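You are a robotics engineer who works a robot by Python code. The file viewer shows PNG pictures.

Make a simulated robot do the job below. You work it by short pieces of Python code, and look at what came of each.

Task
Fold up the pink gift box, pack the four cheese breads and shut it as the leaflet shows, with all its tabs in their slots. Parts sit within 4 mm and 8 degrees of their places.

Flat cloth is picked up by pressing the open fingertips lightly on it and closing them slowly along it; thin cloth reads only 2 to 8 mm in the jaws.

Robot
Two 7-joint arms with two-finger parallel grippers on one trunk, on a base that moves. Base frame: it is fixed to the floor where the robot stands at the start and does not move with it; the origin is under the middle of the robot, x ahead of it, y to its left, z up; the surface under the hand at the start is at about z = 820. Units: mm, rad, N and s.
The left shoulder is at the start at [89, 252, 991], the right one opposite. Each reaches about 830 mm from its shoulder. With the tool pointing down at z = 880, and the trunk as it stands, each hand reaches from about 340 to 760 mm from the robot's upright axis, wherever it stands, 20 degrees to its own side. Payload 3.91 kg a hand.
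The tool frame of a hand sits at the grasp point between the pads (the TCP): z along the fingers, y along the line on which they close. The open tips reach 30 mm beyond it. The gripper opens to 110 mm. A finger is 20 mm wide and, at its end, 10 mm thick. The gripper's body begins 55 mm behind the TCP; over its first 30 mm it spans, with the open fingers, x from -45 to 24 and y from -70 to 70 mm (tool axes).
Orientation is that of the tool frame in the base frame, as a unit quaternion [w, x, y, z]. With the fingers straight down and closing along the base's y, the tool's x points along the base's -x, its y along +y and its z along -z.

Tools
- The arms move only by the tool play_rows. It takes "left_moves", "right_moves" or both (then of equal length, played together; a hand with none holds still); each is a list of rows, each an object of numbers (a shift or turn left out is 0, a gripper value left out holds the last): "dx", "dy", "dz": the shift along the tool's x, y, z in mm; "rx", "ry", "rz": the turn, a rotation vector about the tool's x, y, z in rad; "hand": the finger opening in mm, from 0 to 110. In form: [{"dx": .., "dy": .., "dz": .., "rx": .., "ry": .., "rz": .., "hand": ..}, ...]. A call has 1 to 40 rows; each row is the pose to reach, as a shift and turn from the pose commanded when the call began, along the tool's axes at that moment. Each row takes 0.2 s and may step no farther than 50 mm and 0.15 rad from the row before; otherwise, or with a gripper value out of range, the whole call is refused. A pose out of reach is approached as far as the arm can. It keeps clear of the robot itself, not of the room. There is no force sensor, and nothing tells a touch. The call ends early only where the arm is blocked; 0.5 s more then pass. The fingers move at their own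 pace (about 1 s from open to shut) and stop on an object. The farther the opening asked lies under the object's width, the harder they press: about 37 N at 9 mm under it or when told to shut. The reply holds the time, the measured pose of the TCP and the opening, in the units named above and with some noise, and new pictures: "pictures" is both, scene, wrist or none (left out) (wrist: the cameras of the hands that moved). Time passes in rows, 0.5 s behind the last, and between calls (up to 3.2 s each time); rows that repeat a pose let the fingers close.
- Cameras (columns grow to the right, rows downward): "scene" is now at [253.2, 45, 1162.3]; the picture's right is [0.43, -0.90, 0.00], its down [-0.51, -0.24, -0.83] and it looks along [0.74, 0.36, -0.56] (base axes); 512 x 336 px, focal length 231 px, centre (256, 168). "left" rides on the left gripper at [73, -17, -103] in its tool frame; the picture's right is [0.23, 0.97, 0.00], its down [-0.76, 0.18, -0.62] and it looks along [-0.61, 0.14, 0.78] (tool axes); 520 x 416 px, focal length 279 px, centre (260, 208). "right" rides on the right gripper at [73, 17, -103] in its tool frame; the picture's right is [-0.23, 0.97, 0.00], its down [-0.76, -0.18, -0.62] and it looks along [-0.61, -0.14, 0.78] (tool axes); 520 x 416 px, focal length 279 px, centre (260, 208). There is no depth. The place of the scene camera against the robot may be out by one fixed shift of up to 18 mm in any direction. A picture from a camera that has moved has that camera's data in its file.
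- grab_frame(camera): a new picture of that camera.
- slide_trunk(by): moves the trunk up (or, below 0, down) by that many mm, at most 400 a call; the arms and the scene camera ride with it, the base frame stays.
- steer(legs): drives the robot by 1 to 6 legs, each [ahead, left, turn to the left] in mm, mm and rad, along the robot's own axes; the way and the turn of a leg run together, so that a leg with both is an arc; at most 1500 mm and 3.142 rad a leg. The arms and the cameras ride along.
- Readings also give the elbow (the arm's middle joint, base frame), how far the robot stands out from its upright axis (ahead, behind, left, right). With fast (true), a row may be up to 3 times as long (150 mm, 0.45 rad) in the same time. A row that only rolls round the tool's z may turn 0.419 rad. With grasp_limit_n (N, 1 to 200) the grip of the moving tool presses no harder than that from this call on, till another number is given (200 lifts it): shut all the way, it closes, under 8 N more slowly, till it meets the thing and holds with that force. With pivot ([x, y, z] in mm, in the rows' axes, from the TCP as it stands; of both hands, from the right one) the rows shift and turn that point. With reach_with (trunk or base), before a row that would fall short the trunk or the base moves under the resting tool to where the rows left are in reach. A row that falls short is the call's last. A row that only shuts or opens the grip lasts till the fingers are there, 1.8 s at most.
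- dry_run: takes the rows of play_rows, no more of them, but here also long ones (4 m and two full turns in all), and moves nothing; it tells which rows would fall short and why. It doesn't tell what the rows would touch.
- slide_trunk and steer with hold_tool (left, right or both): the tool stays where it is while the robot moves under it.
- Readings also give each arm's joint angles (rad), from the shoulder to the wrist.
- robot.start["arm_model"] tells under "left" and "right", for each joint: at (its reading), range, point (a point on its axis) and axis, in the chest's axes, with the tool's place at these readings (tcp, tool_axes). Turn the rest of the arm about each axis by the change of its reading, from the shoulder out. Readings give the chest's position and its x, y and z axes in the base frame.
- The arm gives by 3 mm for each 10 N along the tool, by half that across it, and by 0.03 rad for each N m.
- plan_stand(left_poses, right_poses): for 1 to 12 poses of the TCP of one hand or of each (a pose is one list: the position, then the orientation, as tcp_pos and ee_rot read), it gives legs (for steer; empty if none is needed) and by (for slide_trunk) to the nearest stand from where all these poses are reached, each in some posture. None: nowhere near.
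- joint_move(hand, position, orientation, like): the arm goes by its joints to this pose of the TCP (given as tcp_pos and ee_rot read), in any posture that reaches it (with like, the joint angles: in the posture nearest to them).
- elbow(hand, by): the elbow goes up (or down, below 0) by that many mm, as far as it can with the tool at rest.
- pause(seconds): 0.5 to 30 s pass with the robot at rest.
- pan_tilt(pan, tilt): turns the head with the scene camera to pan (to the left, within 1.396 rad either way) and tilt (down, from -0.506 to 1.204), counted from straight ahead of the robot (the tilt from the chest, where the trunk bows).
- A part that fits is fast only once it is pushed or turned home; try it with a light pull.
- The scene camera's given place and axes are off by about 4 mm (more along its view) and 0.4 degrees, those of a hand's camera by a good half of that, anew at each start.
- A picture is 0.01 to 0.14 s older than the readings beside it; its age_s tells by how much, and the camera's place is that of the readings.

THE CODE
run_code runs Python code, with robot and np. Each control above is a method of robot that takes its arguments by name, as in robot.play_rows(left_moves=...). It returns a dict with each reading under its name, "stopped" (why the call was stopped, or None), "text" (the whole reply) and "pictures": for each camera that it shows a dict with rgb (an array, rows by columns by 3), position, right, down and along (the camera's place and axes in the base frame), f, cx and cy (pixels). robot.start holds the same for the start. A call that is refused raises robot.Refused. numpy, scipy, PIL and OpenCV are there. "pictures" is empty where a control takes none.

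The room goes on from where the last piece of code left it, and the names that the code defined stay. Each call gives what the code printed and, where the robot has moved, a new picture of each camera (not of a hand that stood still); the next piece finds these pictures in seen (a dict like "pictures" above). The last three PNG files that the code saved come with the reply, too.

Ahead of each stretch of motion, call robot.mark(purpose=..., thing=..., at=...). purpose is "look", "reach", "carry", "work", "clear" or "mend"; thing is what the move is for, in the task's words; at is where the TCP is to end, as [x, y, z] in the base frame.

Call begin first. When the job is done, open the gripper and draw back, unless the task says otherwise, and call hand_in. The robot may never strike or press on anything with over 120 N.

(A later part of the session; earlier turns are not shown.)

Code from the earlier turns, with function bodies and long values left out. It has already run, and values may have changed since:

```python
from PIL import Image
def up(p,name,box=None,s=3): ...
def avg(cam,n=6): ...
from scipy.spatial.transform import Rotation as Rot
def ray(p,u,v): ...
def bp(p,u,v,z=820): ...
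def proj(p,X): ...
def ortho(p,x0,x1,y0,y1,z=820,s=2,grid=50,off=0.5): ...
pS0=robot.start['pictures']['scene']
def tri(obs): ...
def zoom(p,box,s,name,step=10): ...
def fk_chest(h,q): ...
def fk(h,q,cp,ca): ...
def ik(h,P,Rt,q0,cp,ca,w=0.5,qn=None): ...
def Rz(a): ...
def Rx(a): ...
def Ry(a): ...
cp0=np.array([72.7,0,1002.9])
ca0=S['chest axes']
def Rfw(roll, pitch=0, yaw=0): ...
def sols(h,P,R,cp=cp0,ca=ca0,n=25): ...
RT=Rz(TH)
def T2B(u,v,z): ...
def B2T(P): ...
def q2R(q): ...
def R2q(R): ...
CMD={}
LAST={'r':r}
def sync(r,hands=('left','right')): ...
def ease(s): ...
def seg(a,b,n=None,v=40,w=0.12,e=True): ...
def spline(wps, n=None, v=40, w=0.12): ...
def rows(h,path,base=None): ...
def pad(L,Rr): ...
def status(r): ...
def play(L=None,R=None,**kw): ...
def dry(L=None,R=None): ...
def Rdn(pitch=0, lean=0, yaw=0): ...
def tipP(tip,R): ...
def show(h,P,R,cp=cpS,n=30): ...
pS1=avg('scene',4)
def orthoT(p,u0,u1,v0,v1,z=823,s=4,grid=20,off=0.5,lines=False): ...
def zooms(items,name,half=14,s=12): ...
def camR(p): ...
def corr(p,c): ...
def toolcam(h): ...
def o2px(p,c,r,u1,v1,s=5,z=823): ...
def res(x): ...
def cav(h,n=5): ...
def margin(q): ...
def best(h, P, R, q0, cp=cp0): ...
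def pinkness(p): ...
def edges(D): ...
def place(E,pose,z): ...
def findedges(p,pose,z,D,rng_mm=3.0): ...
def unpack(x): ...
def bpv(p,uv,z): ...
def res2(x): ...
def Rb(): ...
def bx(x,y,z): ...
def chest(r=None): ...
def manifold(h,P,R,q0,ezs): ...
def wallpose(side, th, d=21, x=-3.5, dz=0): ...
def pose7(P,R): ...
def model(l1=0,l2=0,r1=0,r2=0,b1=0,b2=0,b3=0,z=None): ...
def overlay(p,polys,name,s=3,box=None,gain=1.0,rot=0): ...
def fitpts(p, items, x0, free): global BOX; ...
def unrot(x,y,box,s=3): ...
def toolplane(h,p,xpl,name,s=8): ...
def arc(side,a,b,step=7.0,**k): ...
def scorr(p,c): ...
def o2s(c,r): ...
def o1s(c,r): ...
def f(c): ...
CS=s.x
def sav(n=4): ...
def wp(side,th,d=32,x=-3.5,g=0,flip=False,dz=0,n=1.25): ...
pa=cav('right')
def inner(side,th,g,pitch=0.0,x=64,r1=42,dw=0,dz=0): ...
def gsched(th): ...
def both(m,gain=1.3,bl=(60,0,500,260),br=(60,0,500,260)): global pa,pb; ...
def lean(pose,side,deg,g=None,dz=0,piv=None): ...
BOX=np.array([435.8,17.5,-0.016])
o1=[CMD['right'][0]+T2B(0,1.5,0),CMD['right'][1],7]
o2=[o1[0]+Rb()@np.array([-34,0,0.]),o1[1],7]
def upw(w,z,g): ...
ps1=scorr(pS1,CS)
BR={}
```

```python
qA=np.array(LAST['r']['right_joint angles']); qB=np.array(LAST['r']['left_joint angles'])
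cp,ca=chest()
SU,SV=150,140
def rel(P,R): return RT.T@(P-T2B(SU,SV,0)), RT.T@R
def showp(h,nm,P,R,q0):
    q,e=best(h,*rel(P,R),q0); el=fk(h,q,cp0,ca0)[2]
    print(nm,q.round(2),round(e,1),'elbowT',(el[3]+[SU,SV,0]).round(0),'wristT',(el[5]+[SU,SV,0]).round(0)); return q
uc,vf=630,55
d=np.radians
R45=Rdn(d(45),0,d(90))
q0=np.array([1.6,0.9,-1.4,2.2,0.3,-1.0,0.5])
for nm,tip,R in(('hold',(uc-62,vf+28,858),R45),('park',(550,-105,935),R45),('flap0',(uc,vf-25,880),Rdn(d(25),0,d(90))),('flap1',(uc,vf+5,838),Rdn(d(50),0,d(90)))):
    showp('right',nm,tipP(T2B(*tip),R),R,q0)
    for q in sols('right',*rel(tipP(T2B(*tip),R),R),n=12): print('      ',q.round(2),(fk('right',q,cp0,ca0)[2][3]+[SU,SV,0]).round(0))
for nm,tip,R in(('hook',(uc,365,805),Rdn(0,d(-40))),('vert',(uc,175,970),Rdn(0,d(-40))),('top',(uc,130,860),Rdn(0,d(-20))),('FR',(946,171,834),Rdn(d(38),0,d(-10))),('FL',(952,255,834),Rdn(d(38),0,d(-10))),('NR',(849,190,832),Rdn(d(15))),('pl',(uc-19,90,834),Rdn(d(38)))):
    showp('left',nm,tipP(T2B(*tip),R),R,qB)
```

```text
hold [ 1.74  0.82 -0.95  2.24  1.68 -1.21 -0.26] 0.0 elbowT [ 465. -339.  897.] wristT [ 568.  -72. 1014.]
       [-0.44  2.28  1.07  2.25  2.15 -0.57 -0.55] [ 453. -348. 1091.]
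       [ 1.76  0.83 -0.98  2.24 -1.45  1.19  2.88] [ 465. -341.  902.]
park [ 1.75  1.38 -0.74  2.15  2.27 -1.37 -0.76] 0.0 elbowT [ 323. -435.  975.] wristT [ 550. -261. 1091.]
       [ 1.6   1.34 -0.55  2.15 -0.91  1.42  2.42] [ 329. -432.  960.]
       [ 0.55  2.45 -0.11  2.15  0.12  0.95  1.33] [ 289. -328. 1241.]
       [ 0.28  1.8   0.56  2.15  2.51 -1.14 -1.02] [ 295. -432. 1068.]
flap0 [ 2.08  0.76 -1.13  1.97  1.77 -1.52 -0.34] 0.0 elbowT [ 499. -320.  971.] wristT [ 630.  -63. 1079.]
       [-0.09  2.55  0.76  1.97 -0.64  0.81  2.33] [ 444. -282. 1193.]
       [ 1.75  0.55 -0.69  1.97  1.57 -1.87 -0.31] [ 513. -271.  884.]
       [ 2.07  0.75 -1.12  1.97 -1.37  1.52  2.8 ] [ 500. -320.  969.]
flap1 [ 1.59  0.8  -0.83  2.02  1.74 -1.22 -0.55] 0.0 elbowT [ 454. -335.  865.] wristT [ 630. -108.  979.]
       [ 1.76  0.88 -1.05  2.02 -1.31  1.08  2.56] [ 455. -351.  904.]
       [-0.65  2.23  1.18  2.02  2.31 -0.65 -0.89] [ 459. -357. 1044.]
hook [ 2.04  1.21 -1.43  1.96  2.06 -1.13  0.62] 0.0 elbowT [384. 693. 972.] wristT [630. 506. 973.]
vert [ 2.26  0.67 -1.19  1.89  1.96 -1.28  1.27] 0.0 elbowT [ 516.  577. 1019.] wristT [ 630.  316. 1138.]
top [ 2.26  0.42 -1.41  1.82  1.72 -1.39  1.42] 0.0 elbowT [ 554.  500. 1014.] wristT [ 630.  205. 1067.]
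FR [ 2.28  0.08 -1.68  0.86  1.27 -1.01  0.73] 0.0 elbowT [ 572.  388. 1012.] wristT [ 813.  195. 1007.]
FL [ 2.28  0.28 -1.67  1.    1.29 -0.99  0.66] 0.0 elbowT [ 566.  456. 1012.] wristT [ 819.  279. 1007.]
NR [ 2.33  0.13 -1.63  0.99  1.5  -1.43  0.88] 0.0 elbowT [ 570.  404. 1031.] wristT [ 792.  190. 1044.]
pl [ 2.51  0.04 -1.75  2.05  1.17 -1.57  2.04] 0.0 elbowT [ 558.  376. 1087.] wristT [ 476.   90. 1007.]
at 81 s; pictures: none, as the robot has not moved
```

```python
BOX=np.array([435.3,17.2,-0.016])
P0,R0,_=CMD['left']; P0=P0+T2B(0,0.8,1)
gT=B2T(P0); rel0=Rz(-BOX[2])[:2,:2]@(gT[:2]-BOX[:2]); print(rel0)
BOXN=np.array([uc,vf,np.pi/2]); gN=BOXN[:2]+Rz(BOXN[2])[:2,:2]@rel0; print(gN)
N=18; Lc=[[P0+[0,0,1.5],R0,8.7]]*2
for i in range(1,N+1):
    s=ease(i/N)
    Lc.append([T2B(gT[0]+(gN[0]-gT[0])*s**2.5,gT[1]+(gN[1]-gT[1])*s,gT[2]+(3 if i<N-1 else (1.5 if i<N else -0.3))),Rz((BOXN[2]-BOX[2])*s)@R0,8.7])
rob=np.array(LAST['r']['robot x, y, heading']); robT=B2T([rob[0],rob[1],0]); print(robT)
parkP=tipP(T2B(550-SU+robT[0],-105-SV+robT[1],935),R45)
w1=[T2B(385,40,850),RT@Rfw(d(35),d(8),d(8)),10]
w2=[T2B(370,-110,905),RT@Rfw(d(120),d(30),d(45)),18]
w3=[parkP,R45,24]
print(np.degrees(Rot.from_matrix((RT@Rfw(d(180),d(45),d(90))).T@R45).magnitude()))
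Ra=spline([CMD['right'],w1,w2,w3],w=0.135); print(len(Ra))
_=dry(L=Lc,R=Ra)
q=qA.copy()
for P,R,g in Ra[::3]+[Ra[-1]]:
    q,e=ik('right',P,R,q,cp,ca,w=0.3); print(q.round(2),round(e,1),B2T(fk('right',q,cp,ca)[2][3]).round(0))
```

```text
[63.48233675 63.3230526 ]
[566.6769474  118.48233675]
[-56.35791283  15.83558215   0.        ]
1.2550528283061464e-14
29
right hand would fall short: row 14, 15, 16, 17, 18, 19, 20, 21, 22, 23, 24, 25, 26, 27, 28, 29 (row 14: joint 4 at its end (1 is at the shoulder); short by 16.0 mm and 0.14 rad; another posture of the arm reaches the last pose; with reach_with the robot looks for a place from which the rows are in reach)
[ 1.23 -0.03 -1.39  1.98 -0.95 -1.69 -2.06] 0.0 [ 223. -198.  724.]
[ 1.18  0.   -1.33  2.08 -0.9  -1.65 -1.92] 0.0 [ 209. -210.  713.]
[ 1.1   0.05 -1.24  2.22 -0.83 -1.59 -1.75] 0.0 [ 190. -228.  701.]
[ 1.01  0.06 -1.08  2.37 -0.64 -1.59 -1.64] 0.0 [ 168. -233.  689.]
[ 1.22  0.21 -1.01  2.49 -0.19 -1.78 -1.23] 6.2 [ 228. -284.  728.]
[ 1.46  0.47 -0.87  2.49  0.46 -1.67 -0.74] 31.7 [ 270. -369.  802.]
[ 1.89  1.03 -1.18  2.49  0.98 -0.97 -0.35] 31.8 [ 218. -511.  946.]
[ 1.97  1.26 -1.13  2.49  1.48 -0.9  -0.46] 4.5 [ 157. -547.  977.]
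[ 1.98  1.36 -1.05  2.34  1.98 -1.05 -0.7 ] 0.0 [ 124. -559.  988.]
[ 1.99  1.4  -1.02  2.19  2.24 -1.26 -0.79] 0.0 [ 113. -562.  992.]
[ 2.    1.4  -1.02  2.15  2.3  -1.32 -0.8 ] 0.0 [ 111. -563.  993.]
at 81 s; pictures: scene
```

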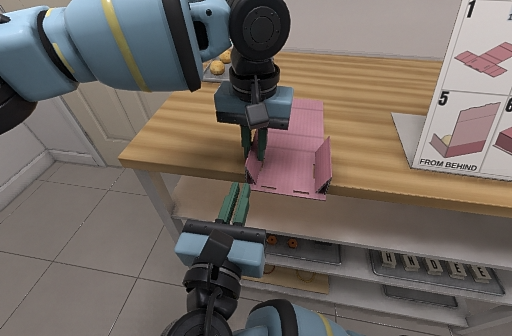

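```python
def byW(W,R,g): return [T2B(W[0]+robT[0],W[1]+robT[1],W[2])+190*R[:,2],R,g]
w1=byW((315,-60,935),RT@Rfw(d(45),d(20),d(22)),12)
w2=byW((375,-240,1030),RT@Rfw(d(115),d(36),d(58)),18)
Ra=spline([CMD['right'],w1,w2,w3],w=0.135); print(len(Ra))
RaD=[CMD['right']]*8+Ra
_=dry(L=Lc,R=RaD)
q=qA.copy()
for P,R,g in Ra[::3]+[Ra[-1]]:
    q,e=ik('right',P,R,q,cp,ca,w=0.3); print(B2T(P).round(0),q.round(2),round(e,1),B2T(fk('right',q,cp,ca)[2][3]).round(0))
```

```text
29
every row is in reach
[402.  86. 839.] [ 1.24 -0.03 -1.37  1.98 -0.92 -1.68 -2.07] 0.0 [ 224. -198.  725.]
[412.  72. 846.] [ 1.2  -0.01 -1.26  2.08 -0.78 -1.63 -2.  ] 0.0 [ 218. -209.  719.]
[422.  52. 856.] [ 1.15  0.03 -1.09  2.2  -0.55 -1.57 -1.93] 0.0 [ 209. -222.  712.]
[425.  25. 869.] [ 1.09  0.06 -0.87  2.33 -0.25 -1.52 -1.86] 0.0 [ 195. -235.  703.]
[419.  -6. 884.] [ 1.07 -0.03 -0.61  2.41  0.06 -1.72 -1.8 ] 0.0 [ 195. -213.  704.]
[410. -46. 901.] [ 1.11 -0.14 -0.29  2.43  0.38 -1.98 -1.69] 0.0 [ 207. -183.  716.]
[401. -91. 917.] [ 1.22  0.09 -0.12  2.39  0.94 -1.99 -1.22] 0.0 [ 239. -266.  735.]
[ 386. -142.  932.] [ 1.32  0.35 -0.06  2.33  1.34 -1.99 -0.8 ] 0.0 [ 253. -350.  772.]
[ 366. -195.  944.] [ 1.35  0.54  0.01  2.25  1.67 -1.99 -0.56] 0.0 [ 241. -410.  799.]
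[ 348. -239.  954.] [ 1.33  0.69  0.07  2.17  1.9  -1.99 -0.43] 0.0 [ 218. -452.  818.]
[ 344. -250.  956.] [ 1.32  0.73  0.08  2.15  1.95 -1.99 -0.4 ] 0.0 [ 211. -462.  823.]
at 81 s; pictures: scene
```

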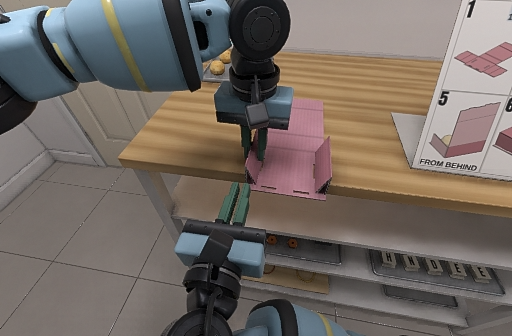

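```python
robot.mark(purpose="carry",thing="pink gift box",at=[float(x) for x in Lc[-1][0]])
r=play(L=Lc,R=RaD,grasp_limit_n=8)
BOX=BOXN.copy()
M=model(l1=90,l2=158.3,r1=90,r2=158.3,z=821.3)
pb=cav('left'); overlay(pb,M,'b.png',rot=2,s=3,box=(0,0,520,260),gain=1.2)
overlay(sav(),M,'a.png',s=4,box=(80,40,400,220))
print(r['right_elbow'])
```

```text
t 90.0 stopped None
  left T [566.9 114.8 873.7] err [ 0.2 -3.7  3.9] [-0.004 -0.005  0.007] open 11.8 q [2.36, 0.31, -1.62, 1.2, 1.72, -1.62, 2.47]
  right T [ 343.9 -251.7  957.4] err [ 0.3 -1.3  1.2] [ 0.004 -0.003 -0.   ] open 23.6 q [1.32, 0.93, -0.03, 2.14, 2.02, -1.79, -0.49]
["left joints allow a turn about the tool's z of: [5.411, -0.524]", "right joints allow a turn about the tool's z of: [3.665, -2.618]"]
[273.7, -462.0, 857.7]
at 90 s; pictures: scene, right, left, b.png, a.png
```

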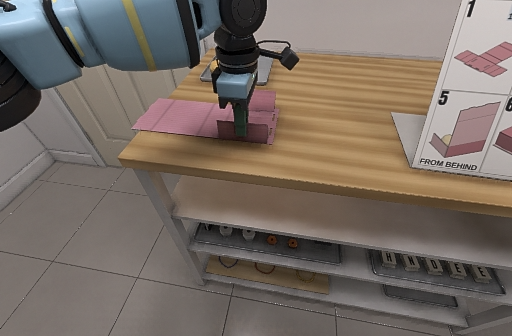

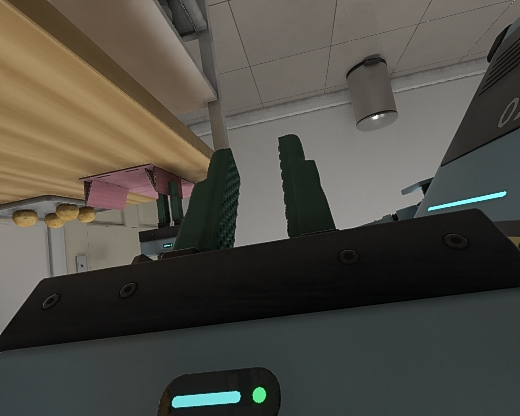

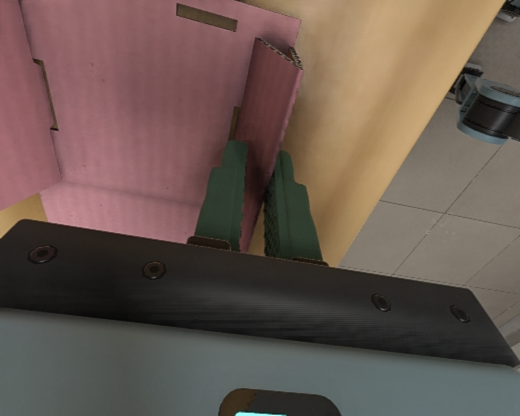

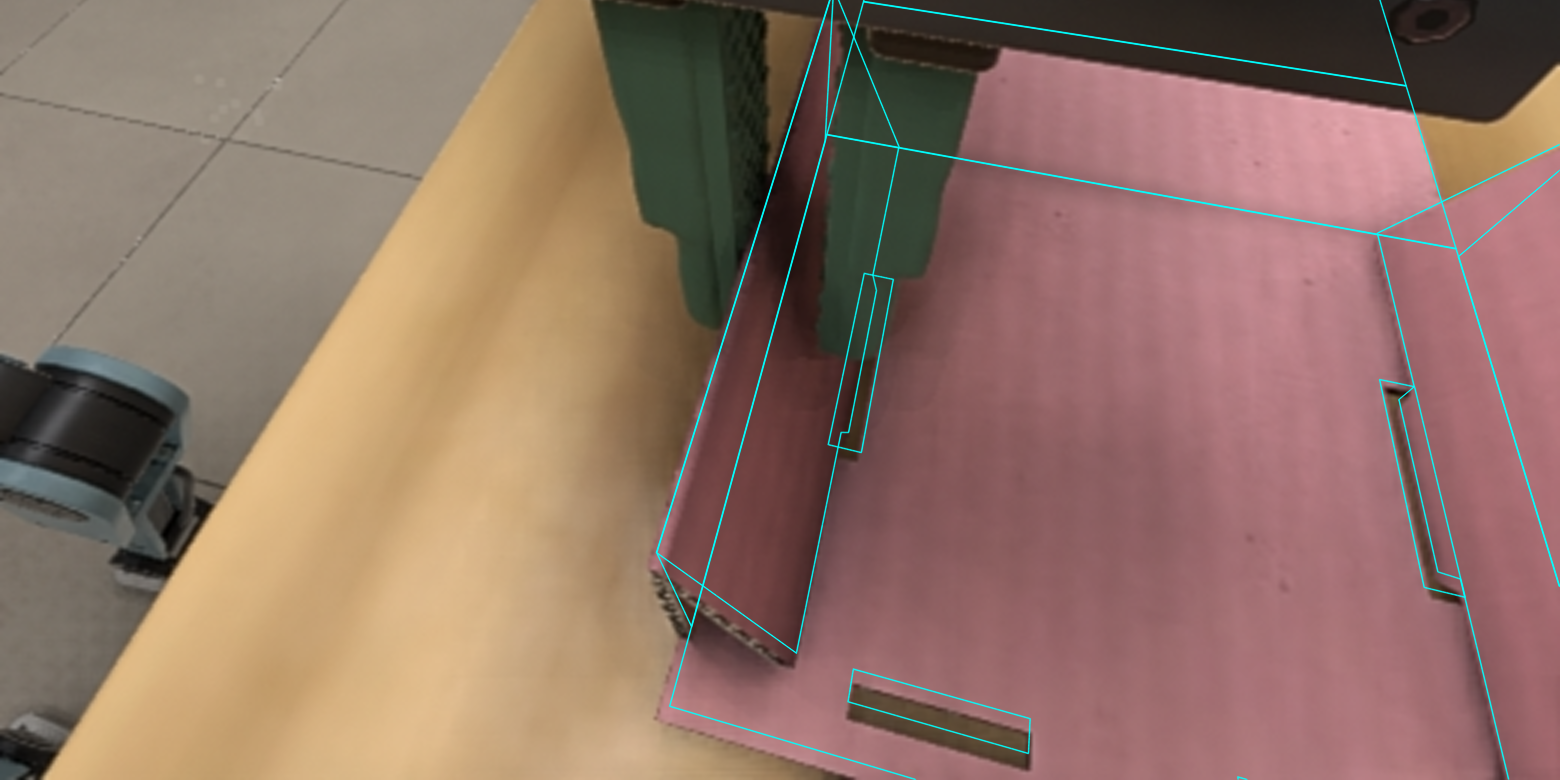

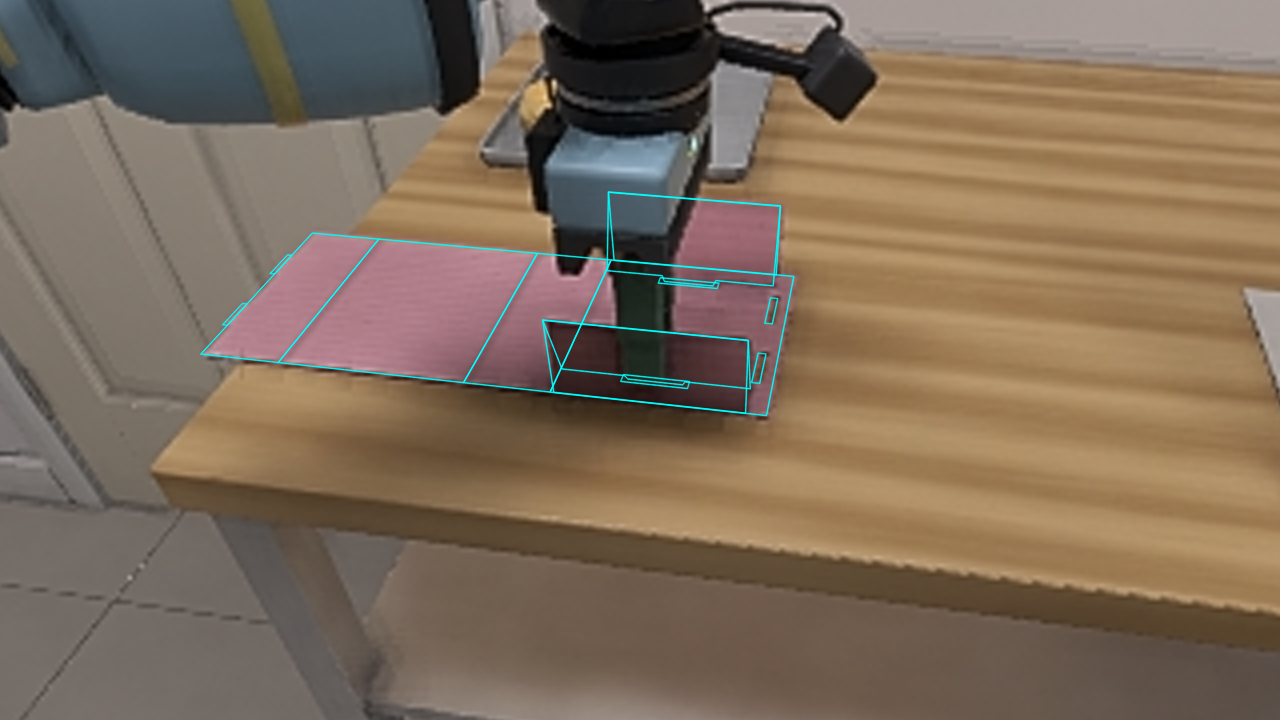

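```python
P0,R0,_=CMD['left']
Rk=Rdn(d(15))
endB=[T2B(585,66,945),Rk,68]
robot.mark(purpose="clear",thing="pink gift box",at=[float(x) for x in endB[0]])
pth=[[P0+T2B(3,-2,2),R0,26]]+spline([[P0+T2B(3,-2,2),R0,26],[P0+T2B(4,-2,45),R0,30],endB],w=0.135)
r=play(L=pth,grasp_limit_n=200)
robot.mark(purpose="reach",thing="cheese bread",at=[float(x) for x in T2B(845,190,860)])
r=robot.elbow(hand='right',by=190); status(r); print(r['right_elbow'])
r=robot.pan_tilt(pan=0.05,tilt=0.98); LAST['r']=r
pS4=sav(); 
Image.fromarray(orthoT(pS4,100,800,-500,500,z=100,s=1.2,grid=100)).save('a.png')
overlay(pS4,M,'b.png',s=3)
```

```text
t 94.1 stopped None
  left T [584.4  65.7 944.7] err [-0.6 -0.3 -0.3] [-0.    -0.002  0.001] open 68.2 q [2.48, 0.22, -1.57, 1.23, 1.57, -1.57, 1.01]
  right T [ 346.3 -251.5  956.6] err [ 2.6 -1.1  0.4] [ 0.003 -0.002  0.003] open 23.6 q [1.34, 0.94, -0.04, 2.14, 2.04, -1.79, -0.49]
["left joints allow a turn about the tool's z of: [4.014, -1.92]"]
t 97.7 stopped None
  left T [584.   66.6 941.9] err [-1.   0.6 -3.1] [0.002 0.004 0.005] open 68.2 q [2.45, 0.22, -1.57, 1.23, 1.57, -1.57, 1.01]
  right T [ 344.9 -251.7  954.2] err [ 1.3 -1.3 -2. ] [ 0.002  0.004 -0.001] open 23.6 q [2.7, 1.43, -1.81, 2.14, 2.37, -1.23, -0.9]
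[203.1, -532.3, 1028.6]
at 99 s; pictures: scene, left, a.png, b.png
```

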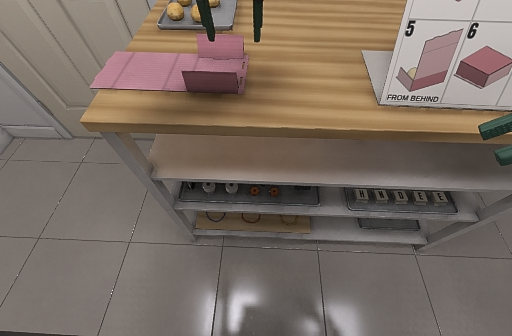

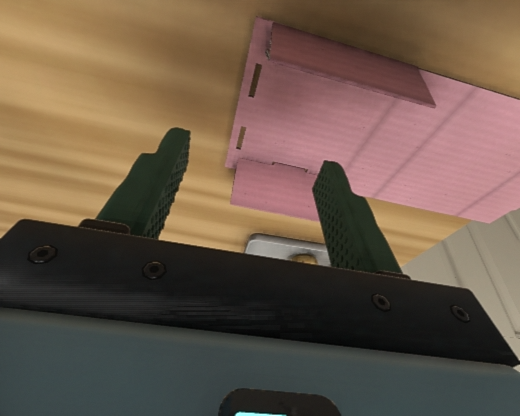

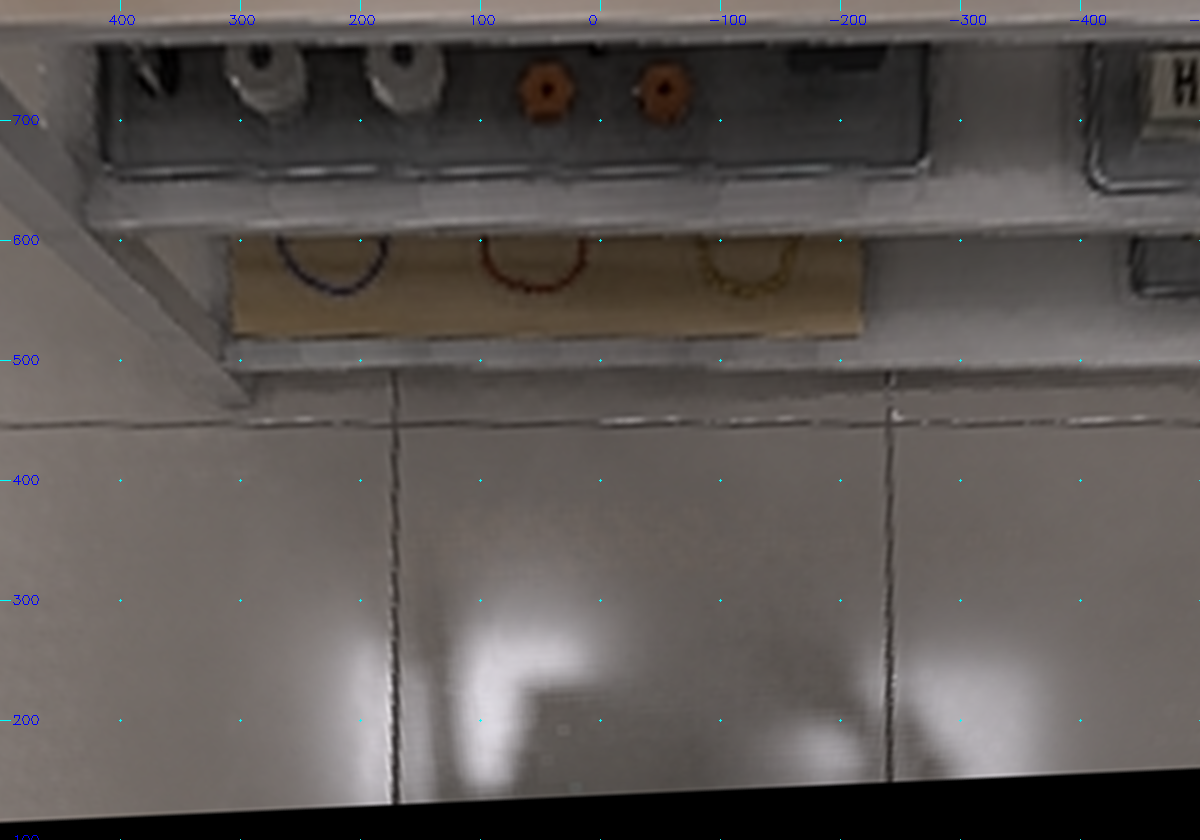

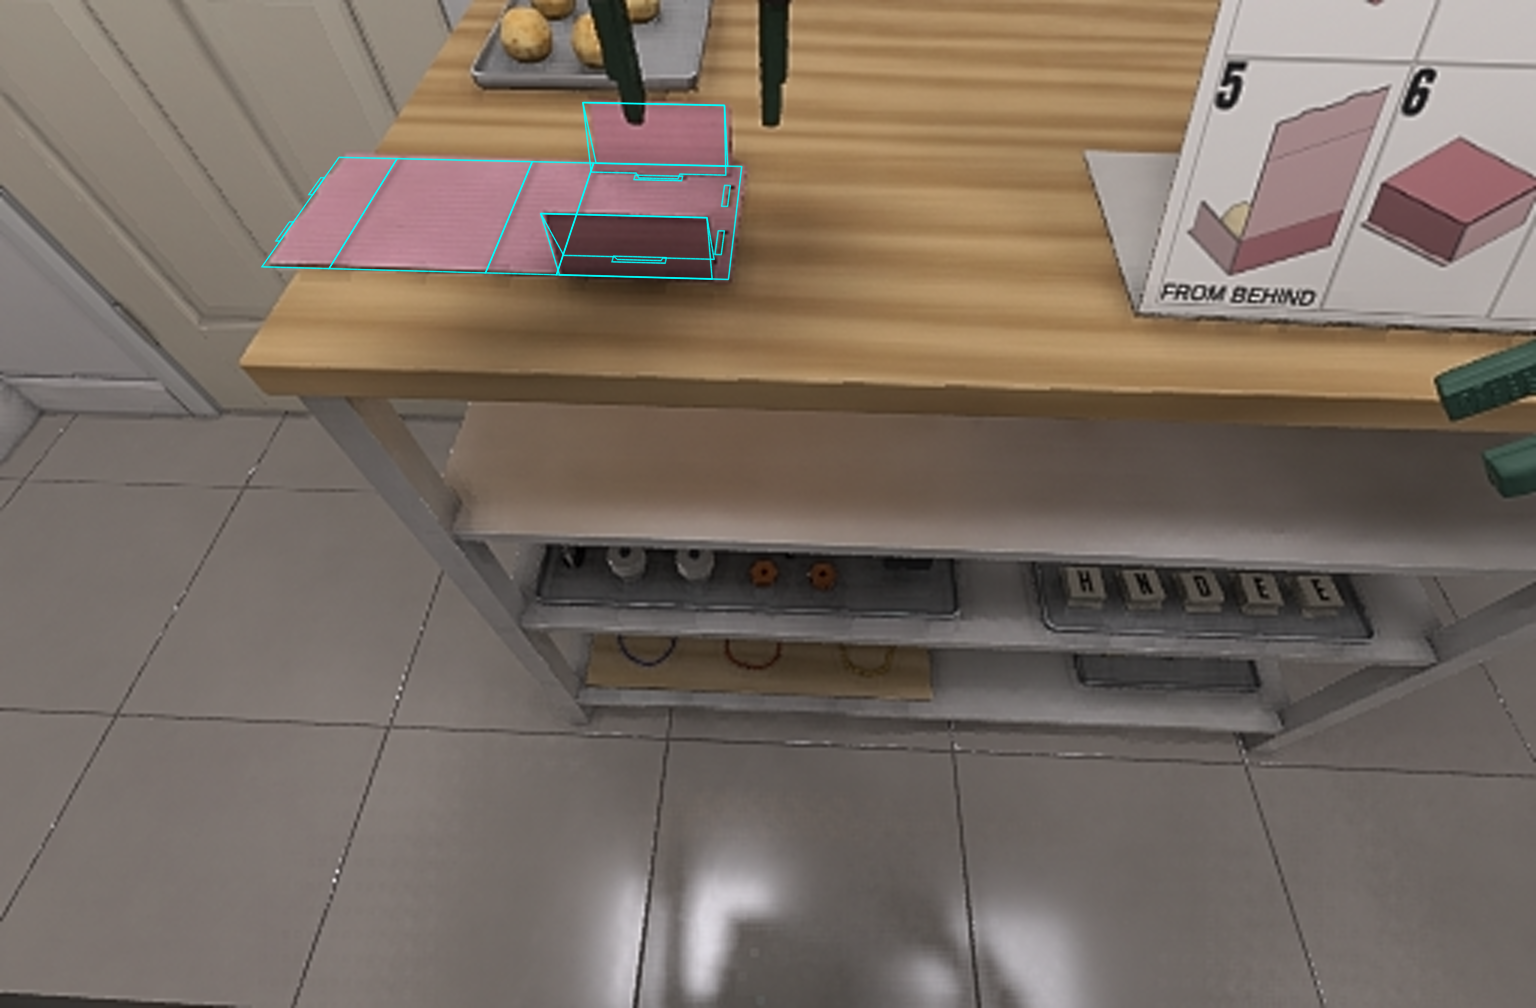

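```python
r=robot.steer(legs=[[226,144,0.0]])
print(r['text'])
gl,gr=CMD['left'][2],CMD['right'][2]; sync(r); LAST['r']=r
rob=np.array(r['robot x, y, heading']); robT=B2T([rob[0],rob[1],0]); print(robT)
pb=cav('left'); pS5=sav(); 
Image.fromarray(orthoT(pb,780,1040,90,340,z=843,s=4)).save('a.png')
overlay(pS5,M,'b.png',s=3)
```

```text
t: 101.0
left_tcp_pos: [756.4, 354.1, 943.9]
left_ee_rot: [0.129, -0.093, 0.987, 0.012]
left_opening: 68.2
left_joint angles: [2.443, 0.222, -1.576, 1.225, 1.564, -1.562, 1.009]
left_elbow: [479.9, 551.6, 1085.0]
right_tcp_pos: [577.7, -1.4, 956.5]
right_ee_rot: [-0.245, 0.711, -0.59, -0.295]
right_opening: 23.6
right_joint angles: [2.74, 1.424, -1.864, 2.142, 2.375, -1.218, -0.911]
right_elbow: [390.1, -350.6, 1033.7]
trunk travel left (down, up): [-260.0, 254.0]
robot x, y, heading: [134.4, 185.5, 0.18]
stands out: [671.0, 320.0, 363.0, 646.0]
chest position: [204.5, 198.8, 1012.1]
chest axes: [[0.7986, 0.1464, -0.5837], [-0.1805, 0.9836, -0.0002], [0.5741, 0.1055, 0.8119]]
head pan, tilt: [0.052, 0.979]
[165.95414956 157.90133073   0.        ]
at 101 s; pictures: scene, right, left, a.png, b.png
```

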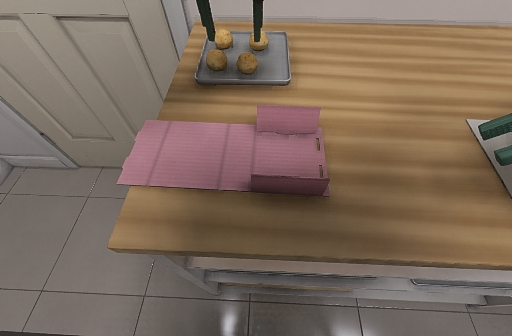

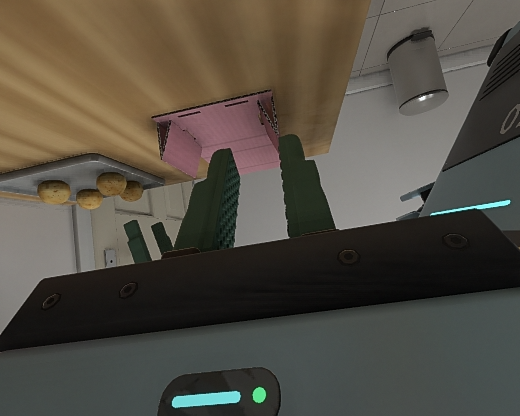

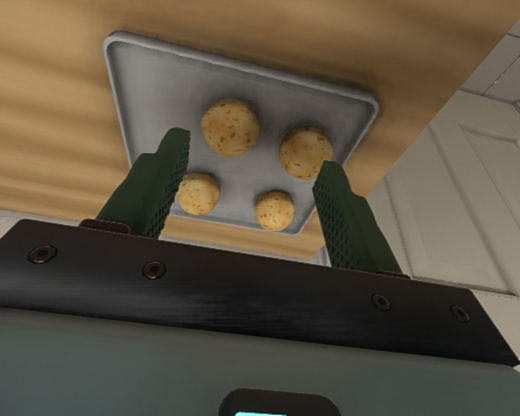

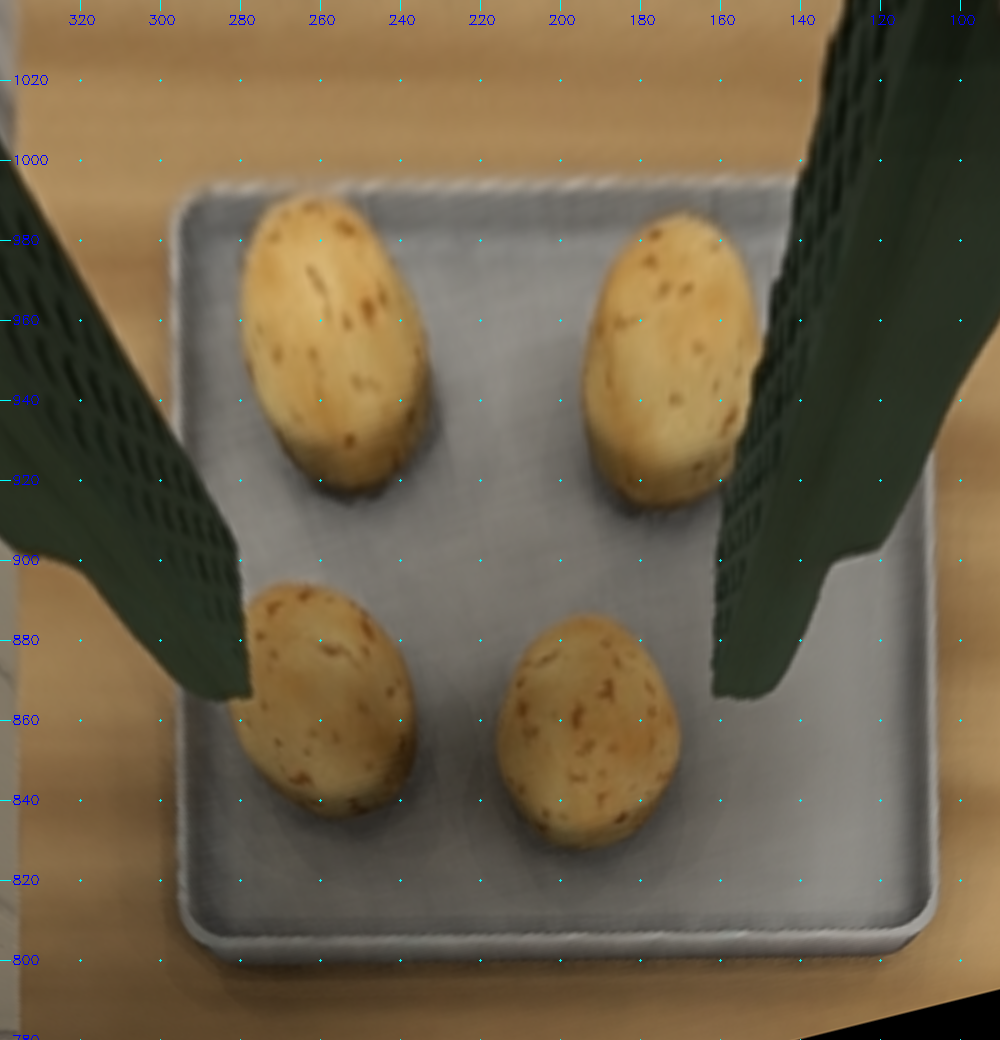

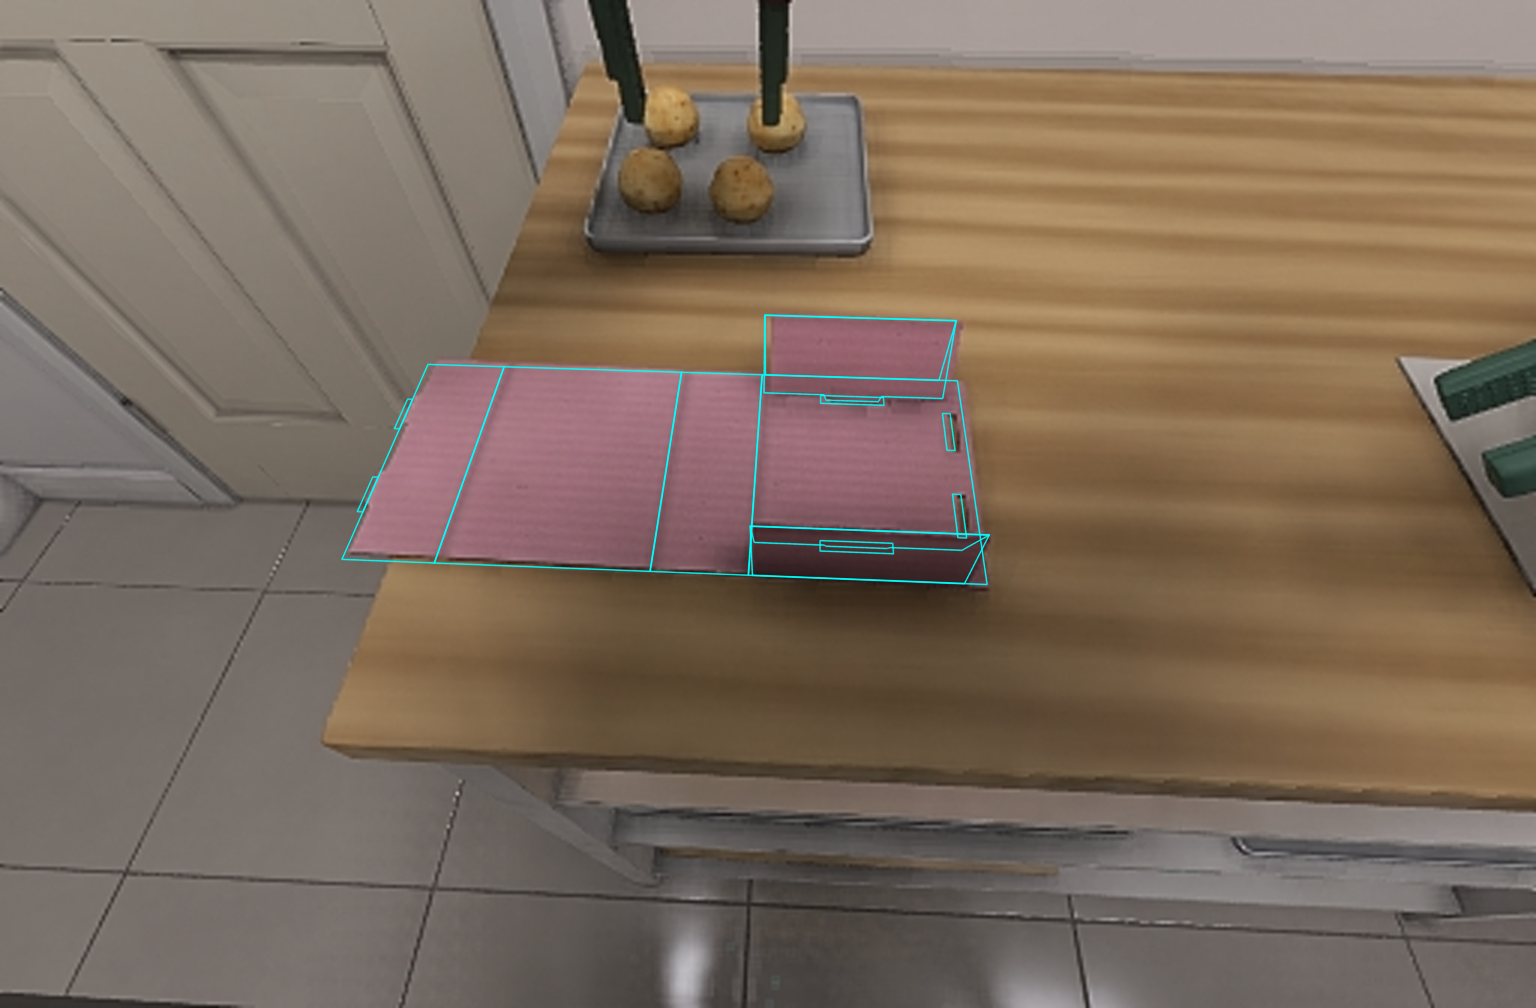

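```python
pa=cav('right')
for nm,l,s_,rr in(('NR',(230.3,127.3),(247.2,62.8),(111.5,184)),('NL',(306,153.3),(216.7,60.3),None),('FR',(198,194),(258.8,40.7),(53.5,192.5)),('FL',(274.3,210.3),(223.7,39),(89.5,198.5))):
    ob=[(pb,*l),(pS5,*s_)]+([(pa,*rr)] if rr else [])
    X,e=tri(ob); BR[nm]=B2T(X); print(nm,BR[nm].round(1),e,B2T(bp(pb,*l,843)).round(1))
BOX=np.array([629.3,52.8,np.pi/2-0.012])
M=model(l1=90,l2=158.3,r1=90,r2=158.3,z=821.3)
overlay(pa,M,'a.png',rot=2,s=5,box=(0,70,320,230),gain=1.3)
overlay(pS5,M,'b.png',s=6,box=(100,90,350,210))
```

```text
NR [854.4 193.1 843.7] [array([0.2, 1.6]), array([0.4, 0.2]), array([ 0.6, -0.2])] [853.5 192.7 843. ]
NL [862.6 259.4 843. ] [array([0.4, 0.2]), array([0.2, 0. ])] [862.5 259.  843. ]
FR [946.3 172.3 843.7] [array([0.2, 0.7]), array([ 0.3, -0.4]), array([ 0.6, -0.7])] [946.  171.9 843. ]
FL [949.9 255.2 843.3] [array([0. , 0.5]), array([ 0.1, -0.1]), array([ 0.2, -0.2])] [949.5 255.1 843. ]
at 101 s; pictures: a.png, b.png
```

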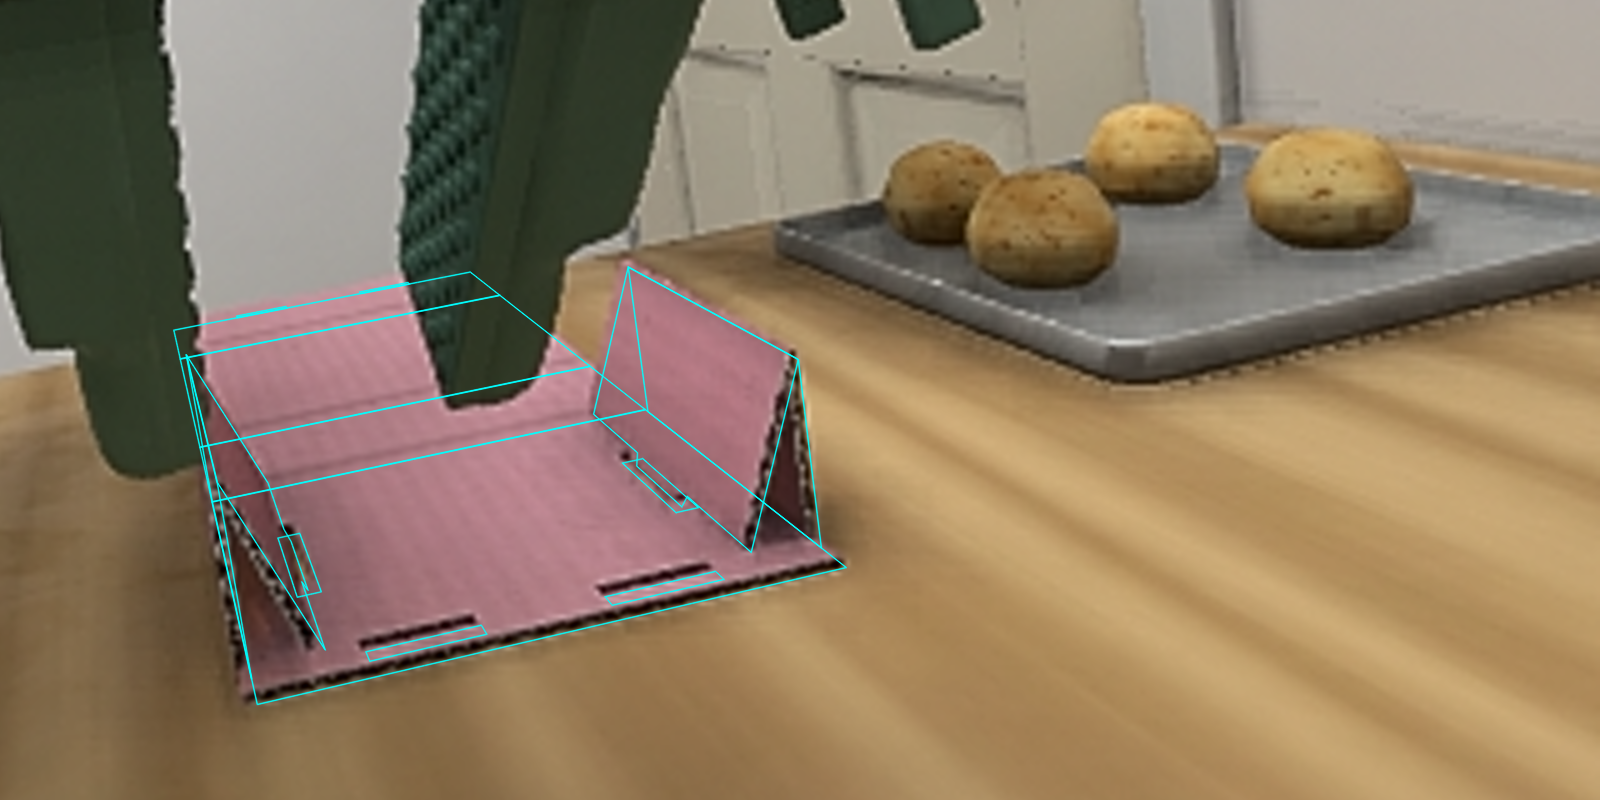

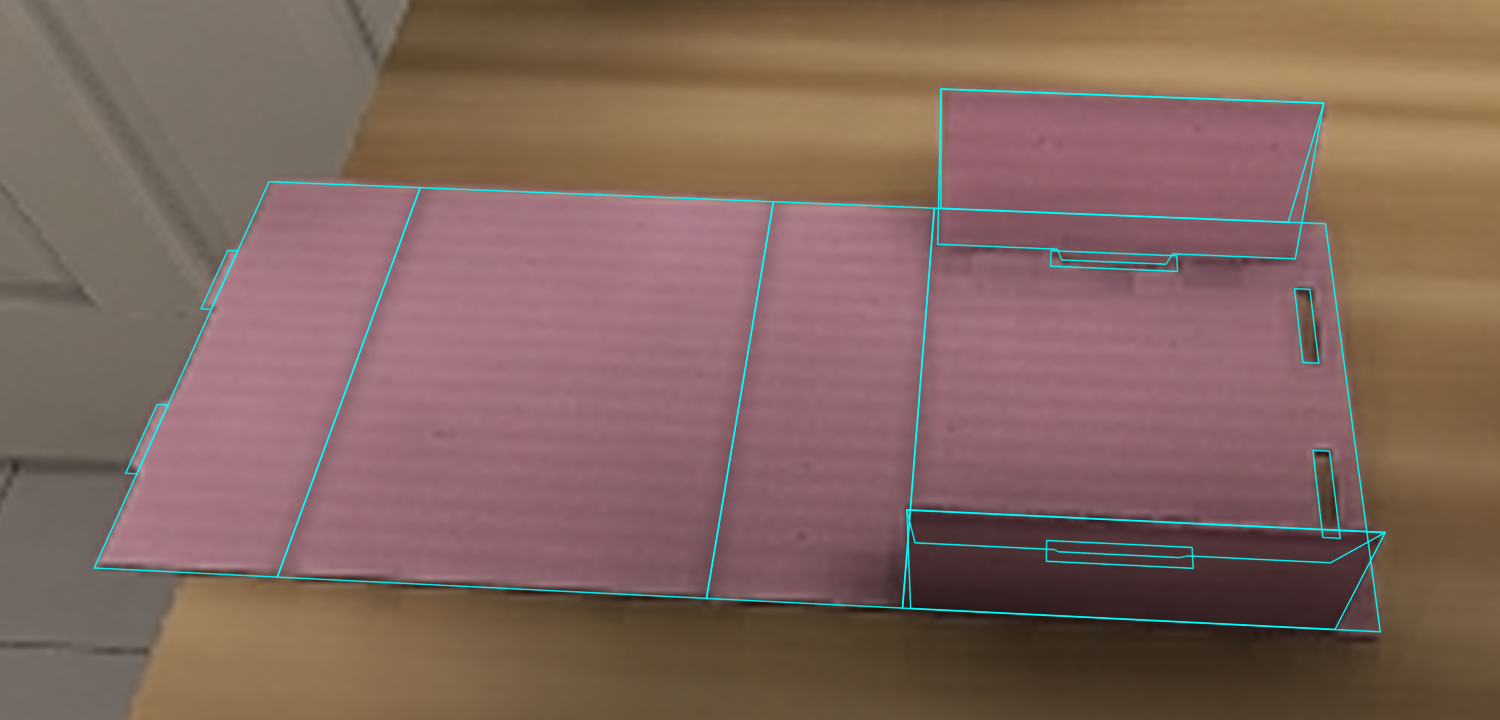

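```python
def gp(c,R,g,back=0,up=0): return [np.asarray(c,float)-(21+back)*R[:,2]+[0,0,up],R,g]
TILT={'NR':15,'NL':15,'FR':33,'FL':33}; YAW={'NR':0,'NL':0,'FR':-10,'FL':-5}
PLACE={'NR':(35,-25),'NL':(95,-25),'FR':(35,25),'FL':(95,25)}
def Rpick(k): return Rdn(d(TILT[k]),0,d(YAW[k]))
def Rplace(k): return Rdn(d(TILT[k]),0,BOX[2]-np.pi/2)
def cpick(k): return T2B(BR[k][0],BR[k][1],841.5)
def cplace(k): return bx(*PLACE[k],841.0)
def approach(k,frm,g=57):
    R=Rpick(k); return [gp(cpick(k),R,g,back=42),gp(cpick(k),R,g)]
def carry(k,frm,g):
    R,R2=Rpick(k),Rplace(k); a,b=cpick(k),cplace(k); m=a+(b-a)*0.55
    return [frm,gp(a+(b-a)*0.03,R,g,up=38),gp(m,R2,g,up=78),gp(b+(a-b)*0.03,R2,g,up=52),gp(b,R2,g,up=12),gp(b,R2,g)]
# dry-run the whole packing
allp=[];cur=CMD['left']
for k in('NR','NL','FR','FL'):
    w=approach(k,cur); c=carry(k,w[-1],40); allp+=w+c[1:]+[gp(cplace(k),Rplace(k),52,back=60)]
print(len(allp)); _=dry(L=allp)
k='NR'
robot.mark(purpose="reach",thing="cheese bread",at=[float(x) for x in gp(cpick(k),Rpick(k),0)[0]])
pth=spline([CMD['left']]+approach(k,None),v=28)
r=play(L=pth+[gp(cpick(k),Rpick(k),38)],grasp_limit_n=8)
```

```text
32
every row is in reach
t 103.9 stopped None
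  left T [848.5 192.2 863. ] err [-0.5 -0.9  1.2] [ 0.    -0.002 -0.003] open 44.6 q [2.3, 0.11, -1.61, 1.01, 1.46, -1.44, 0.91]
  right T [ 567.8 -106.7  956.6] err [0.  0.  0.1] [ 0.004 -0.001 -0.002] open 23.6 q [2.74, 1.42, -1.86, 2.14, 2.38, -1.22, -0.91]
["left joints allow a turn about the tool's z of: [3.84, -2.094]"]
at 104 s; pictures: scene, left
```

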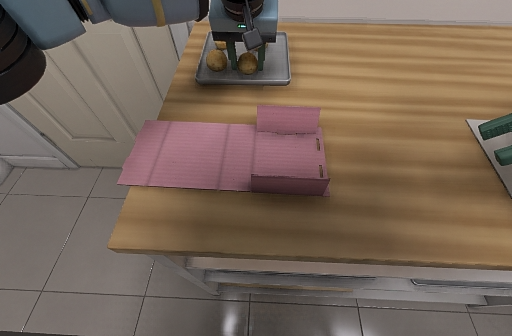

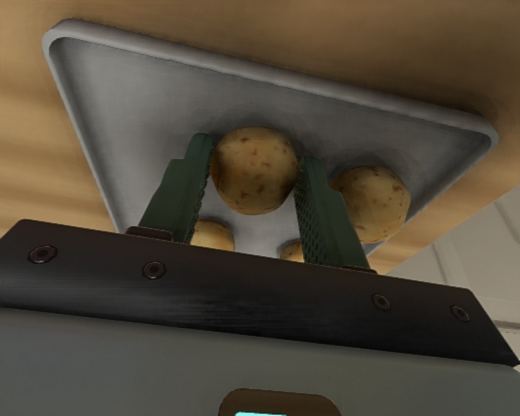

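```python
robot.mark(purpose="carry",thing="cheese bread",at=[float(x) for x in gp(cplace(k),Rplace(k),0)[0]])
pth=spline(carry(k,CMD['left'],38),v=38); print(len(pth))
r=play(L=pth)
```

```text
11
t 106.5 stopped None
  left T [650.2  89.6 861. ] err [ 0.9  2.  -0.3] [-0.001 -0.002  0.002] open 44.6 q [2.38, 0.05, -1.62, 1.67, 1.48, -1.52, 1.61]
  right T [ 567.4 -106.5  956.8] err [-0.4  0.2  0.3] [ 0.    -0.001  0.001] open 23.6 q [2.74, 1.42, -1.86, 2.14, 2.38, -1.22, -0.91]
["left joints allow a turn about the tool's z of: [4.538, -1.396]"]
at 107 s; pictures: scene, left
```

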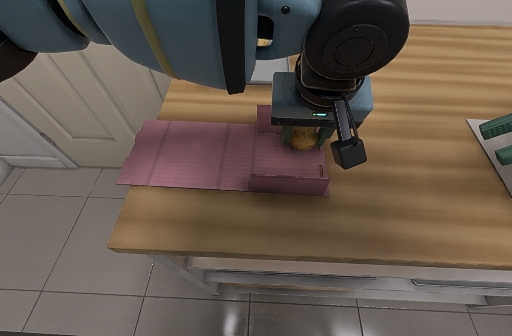

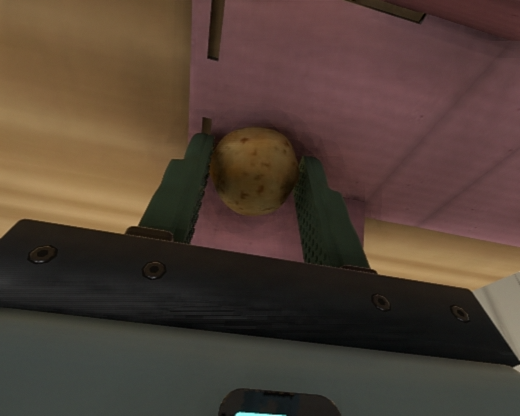

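```python
def release_and_next(k,k2,gopen,shift=0.0,g=56):
    b=cplace(k)+Rb()@np.array([shift,0,0.]); R=Rplace(k); a=cpick(k2); R2=Rpick(k2)
    rel=gp(b,R,gopen)
    w=[rel,gp(b,R,gopen,back=8,up=32),gp(b+(a-b)*0.3,R,g,up=72),gp(a,R2,g,back=42,up=4),gp(a,R2,g)]
    return [rel],spline(w,v=38)
robot.mark(purpose="clear",thing="cheese bread",at=[float(x) for x in gp(cplace(k),Rplace(k),0,up=60)[0]])
p1,p2=release_and_next('NR','NL',54,g=55)
r=play(L=p1)
k='NL'; robot.mark(purpose="reach",thing="cheese bread",at=[float(x) for x in p2[-1][0]])
r=play(L=p2+[gp(cpick(k),Rpick(k),38)])
```

```text
t 107.1 stopped None
  left T [648.1  87.3 858.7] err [-1.2 -0.3 -2.6] [-0.001 -0.002  0.002] open 54.7 q [2.37, 0.05, -1.63, 1.68, 1.48, -1.52, 1.62]
  right T [ 567.8 -106.7  956.6] err [0.  0.  0.1] [ 0.002 -0.001 -0.002] open 23.6 q [2.74, 1.42, -1.86, 2.14, 2.38, -1.22, -0.91]
["left joints allow a turn about the tool's z of: [4.538, -1.396]"]
t 111.2 stopped None
  left T [857.5 260.  860.9] err [ 0.3  0.5 -0.9] [-0.    -0.     0.003] open 44.4 q [2.3, 0.26, -1.62, 1.1, 1.48, -1.42, 0.85]
  right T [ 567.8 -106.7  956.6] err [0.  0.  0.1] [ 0.002 -0.001 -0.002] open 23.6 q [2.74, 1.42, -1.86, 2.14, 2.38, -1.22, -0.91]
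["left joints allow a turn about the tool's z of: [3.84, -2.094]"]
at 111 s; pictures: scene, left
```

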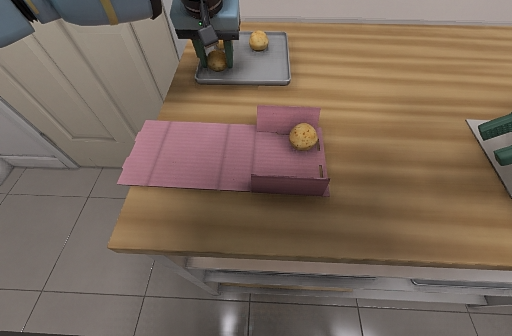

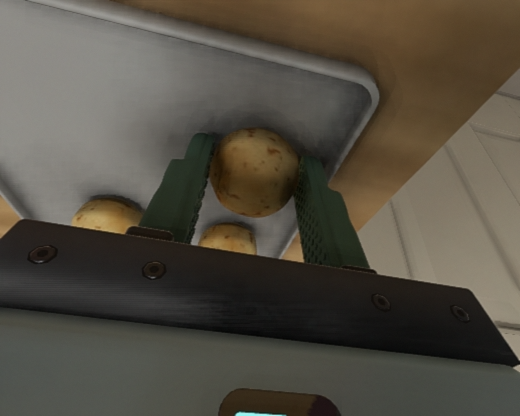

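```python
def tobox(P): return Rb().T@(np.asarray(P,float)-bx(0,0,0))
ps=sav(2); print(tobox(bp(ps,304,136.3,842)).round(1))
robot.mark(purpose="carry",thing="cheese bread",at=[float(x) for x in gp(cplace(k),Rplace(k),0)[0]])
pth=spline(carry(k,CMD['left'],38),v=36); print(len(pth))
r=play(L=pth)
```

```text
[ 36.  -26.6 842. ]
12
t 114.0 stopped None
  left T [648.9 148.1 861.1] err [-1.1  0.6 -0.2] [ 0.004 -0.006 -0.003] open 44.4 q [2.4, 0.23, -1.64, 1.84, 1.48, -1.51, 1.61]
  right T [ 567.8 -106.6  956.7] err [0.  0.1 0.2] [-0.001 -0.001 -0.   ] open 23.6 q [2.75, 1.42, -1.86, 2.14, 2.38, -1.23, -0.91]
["left joints allow a turn about the tool's z of: [4.538, -1.396]"]
at 114 s; pictures: scene, left
```

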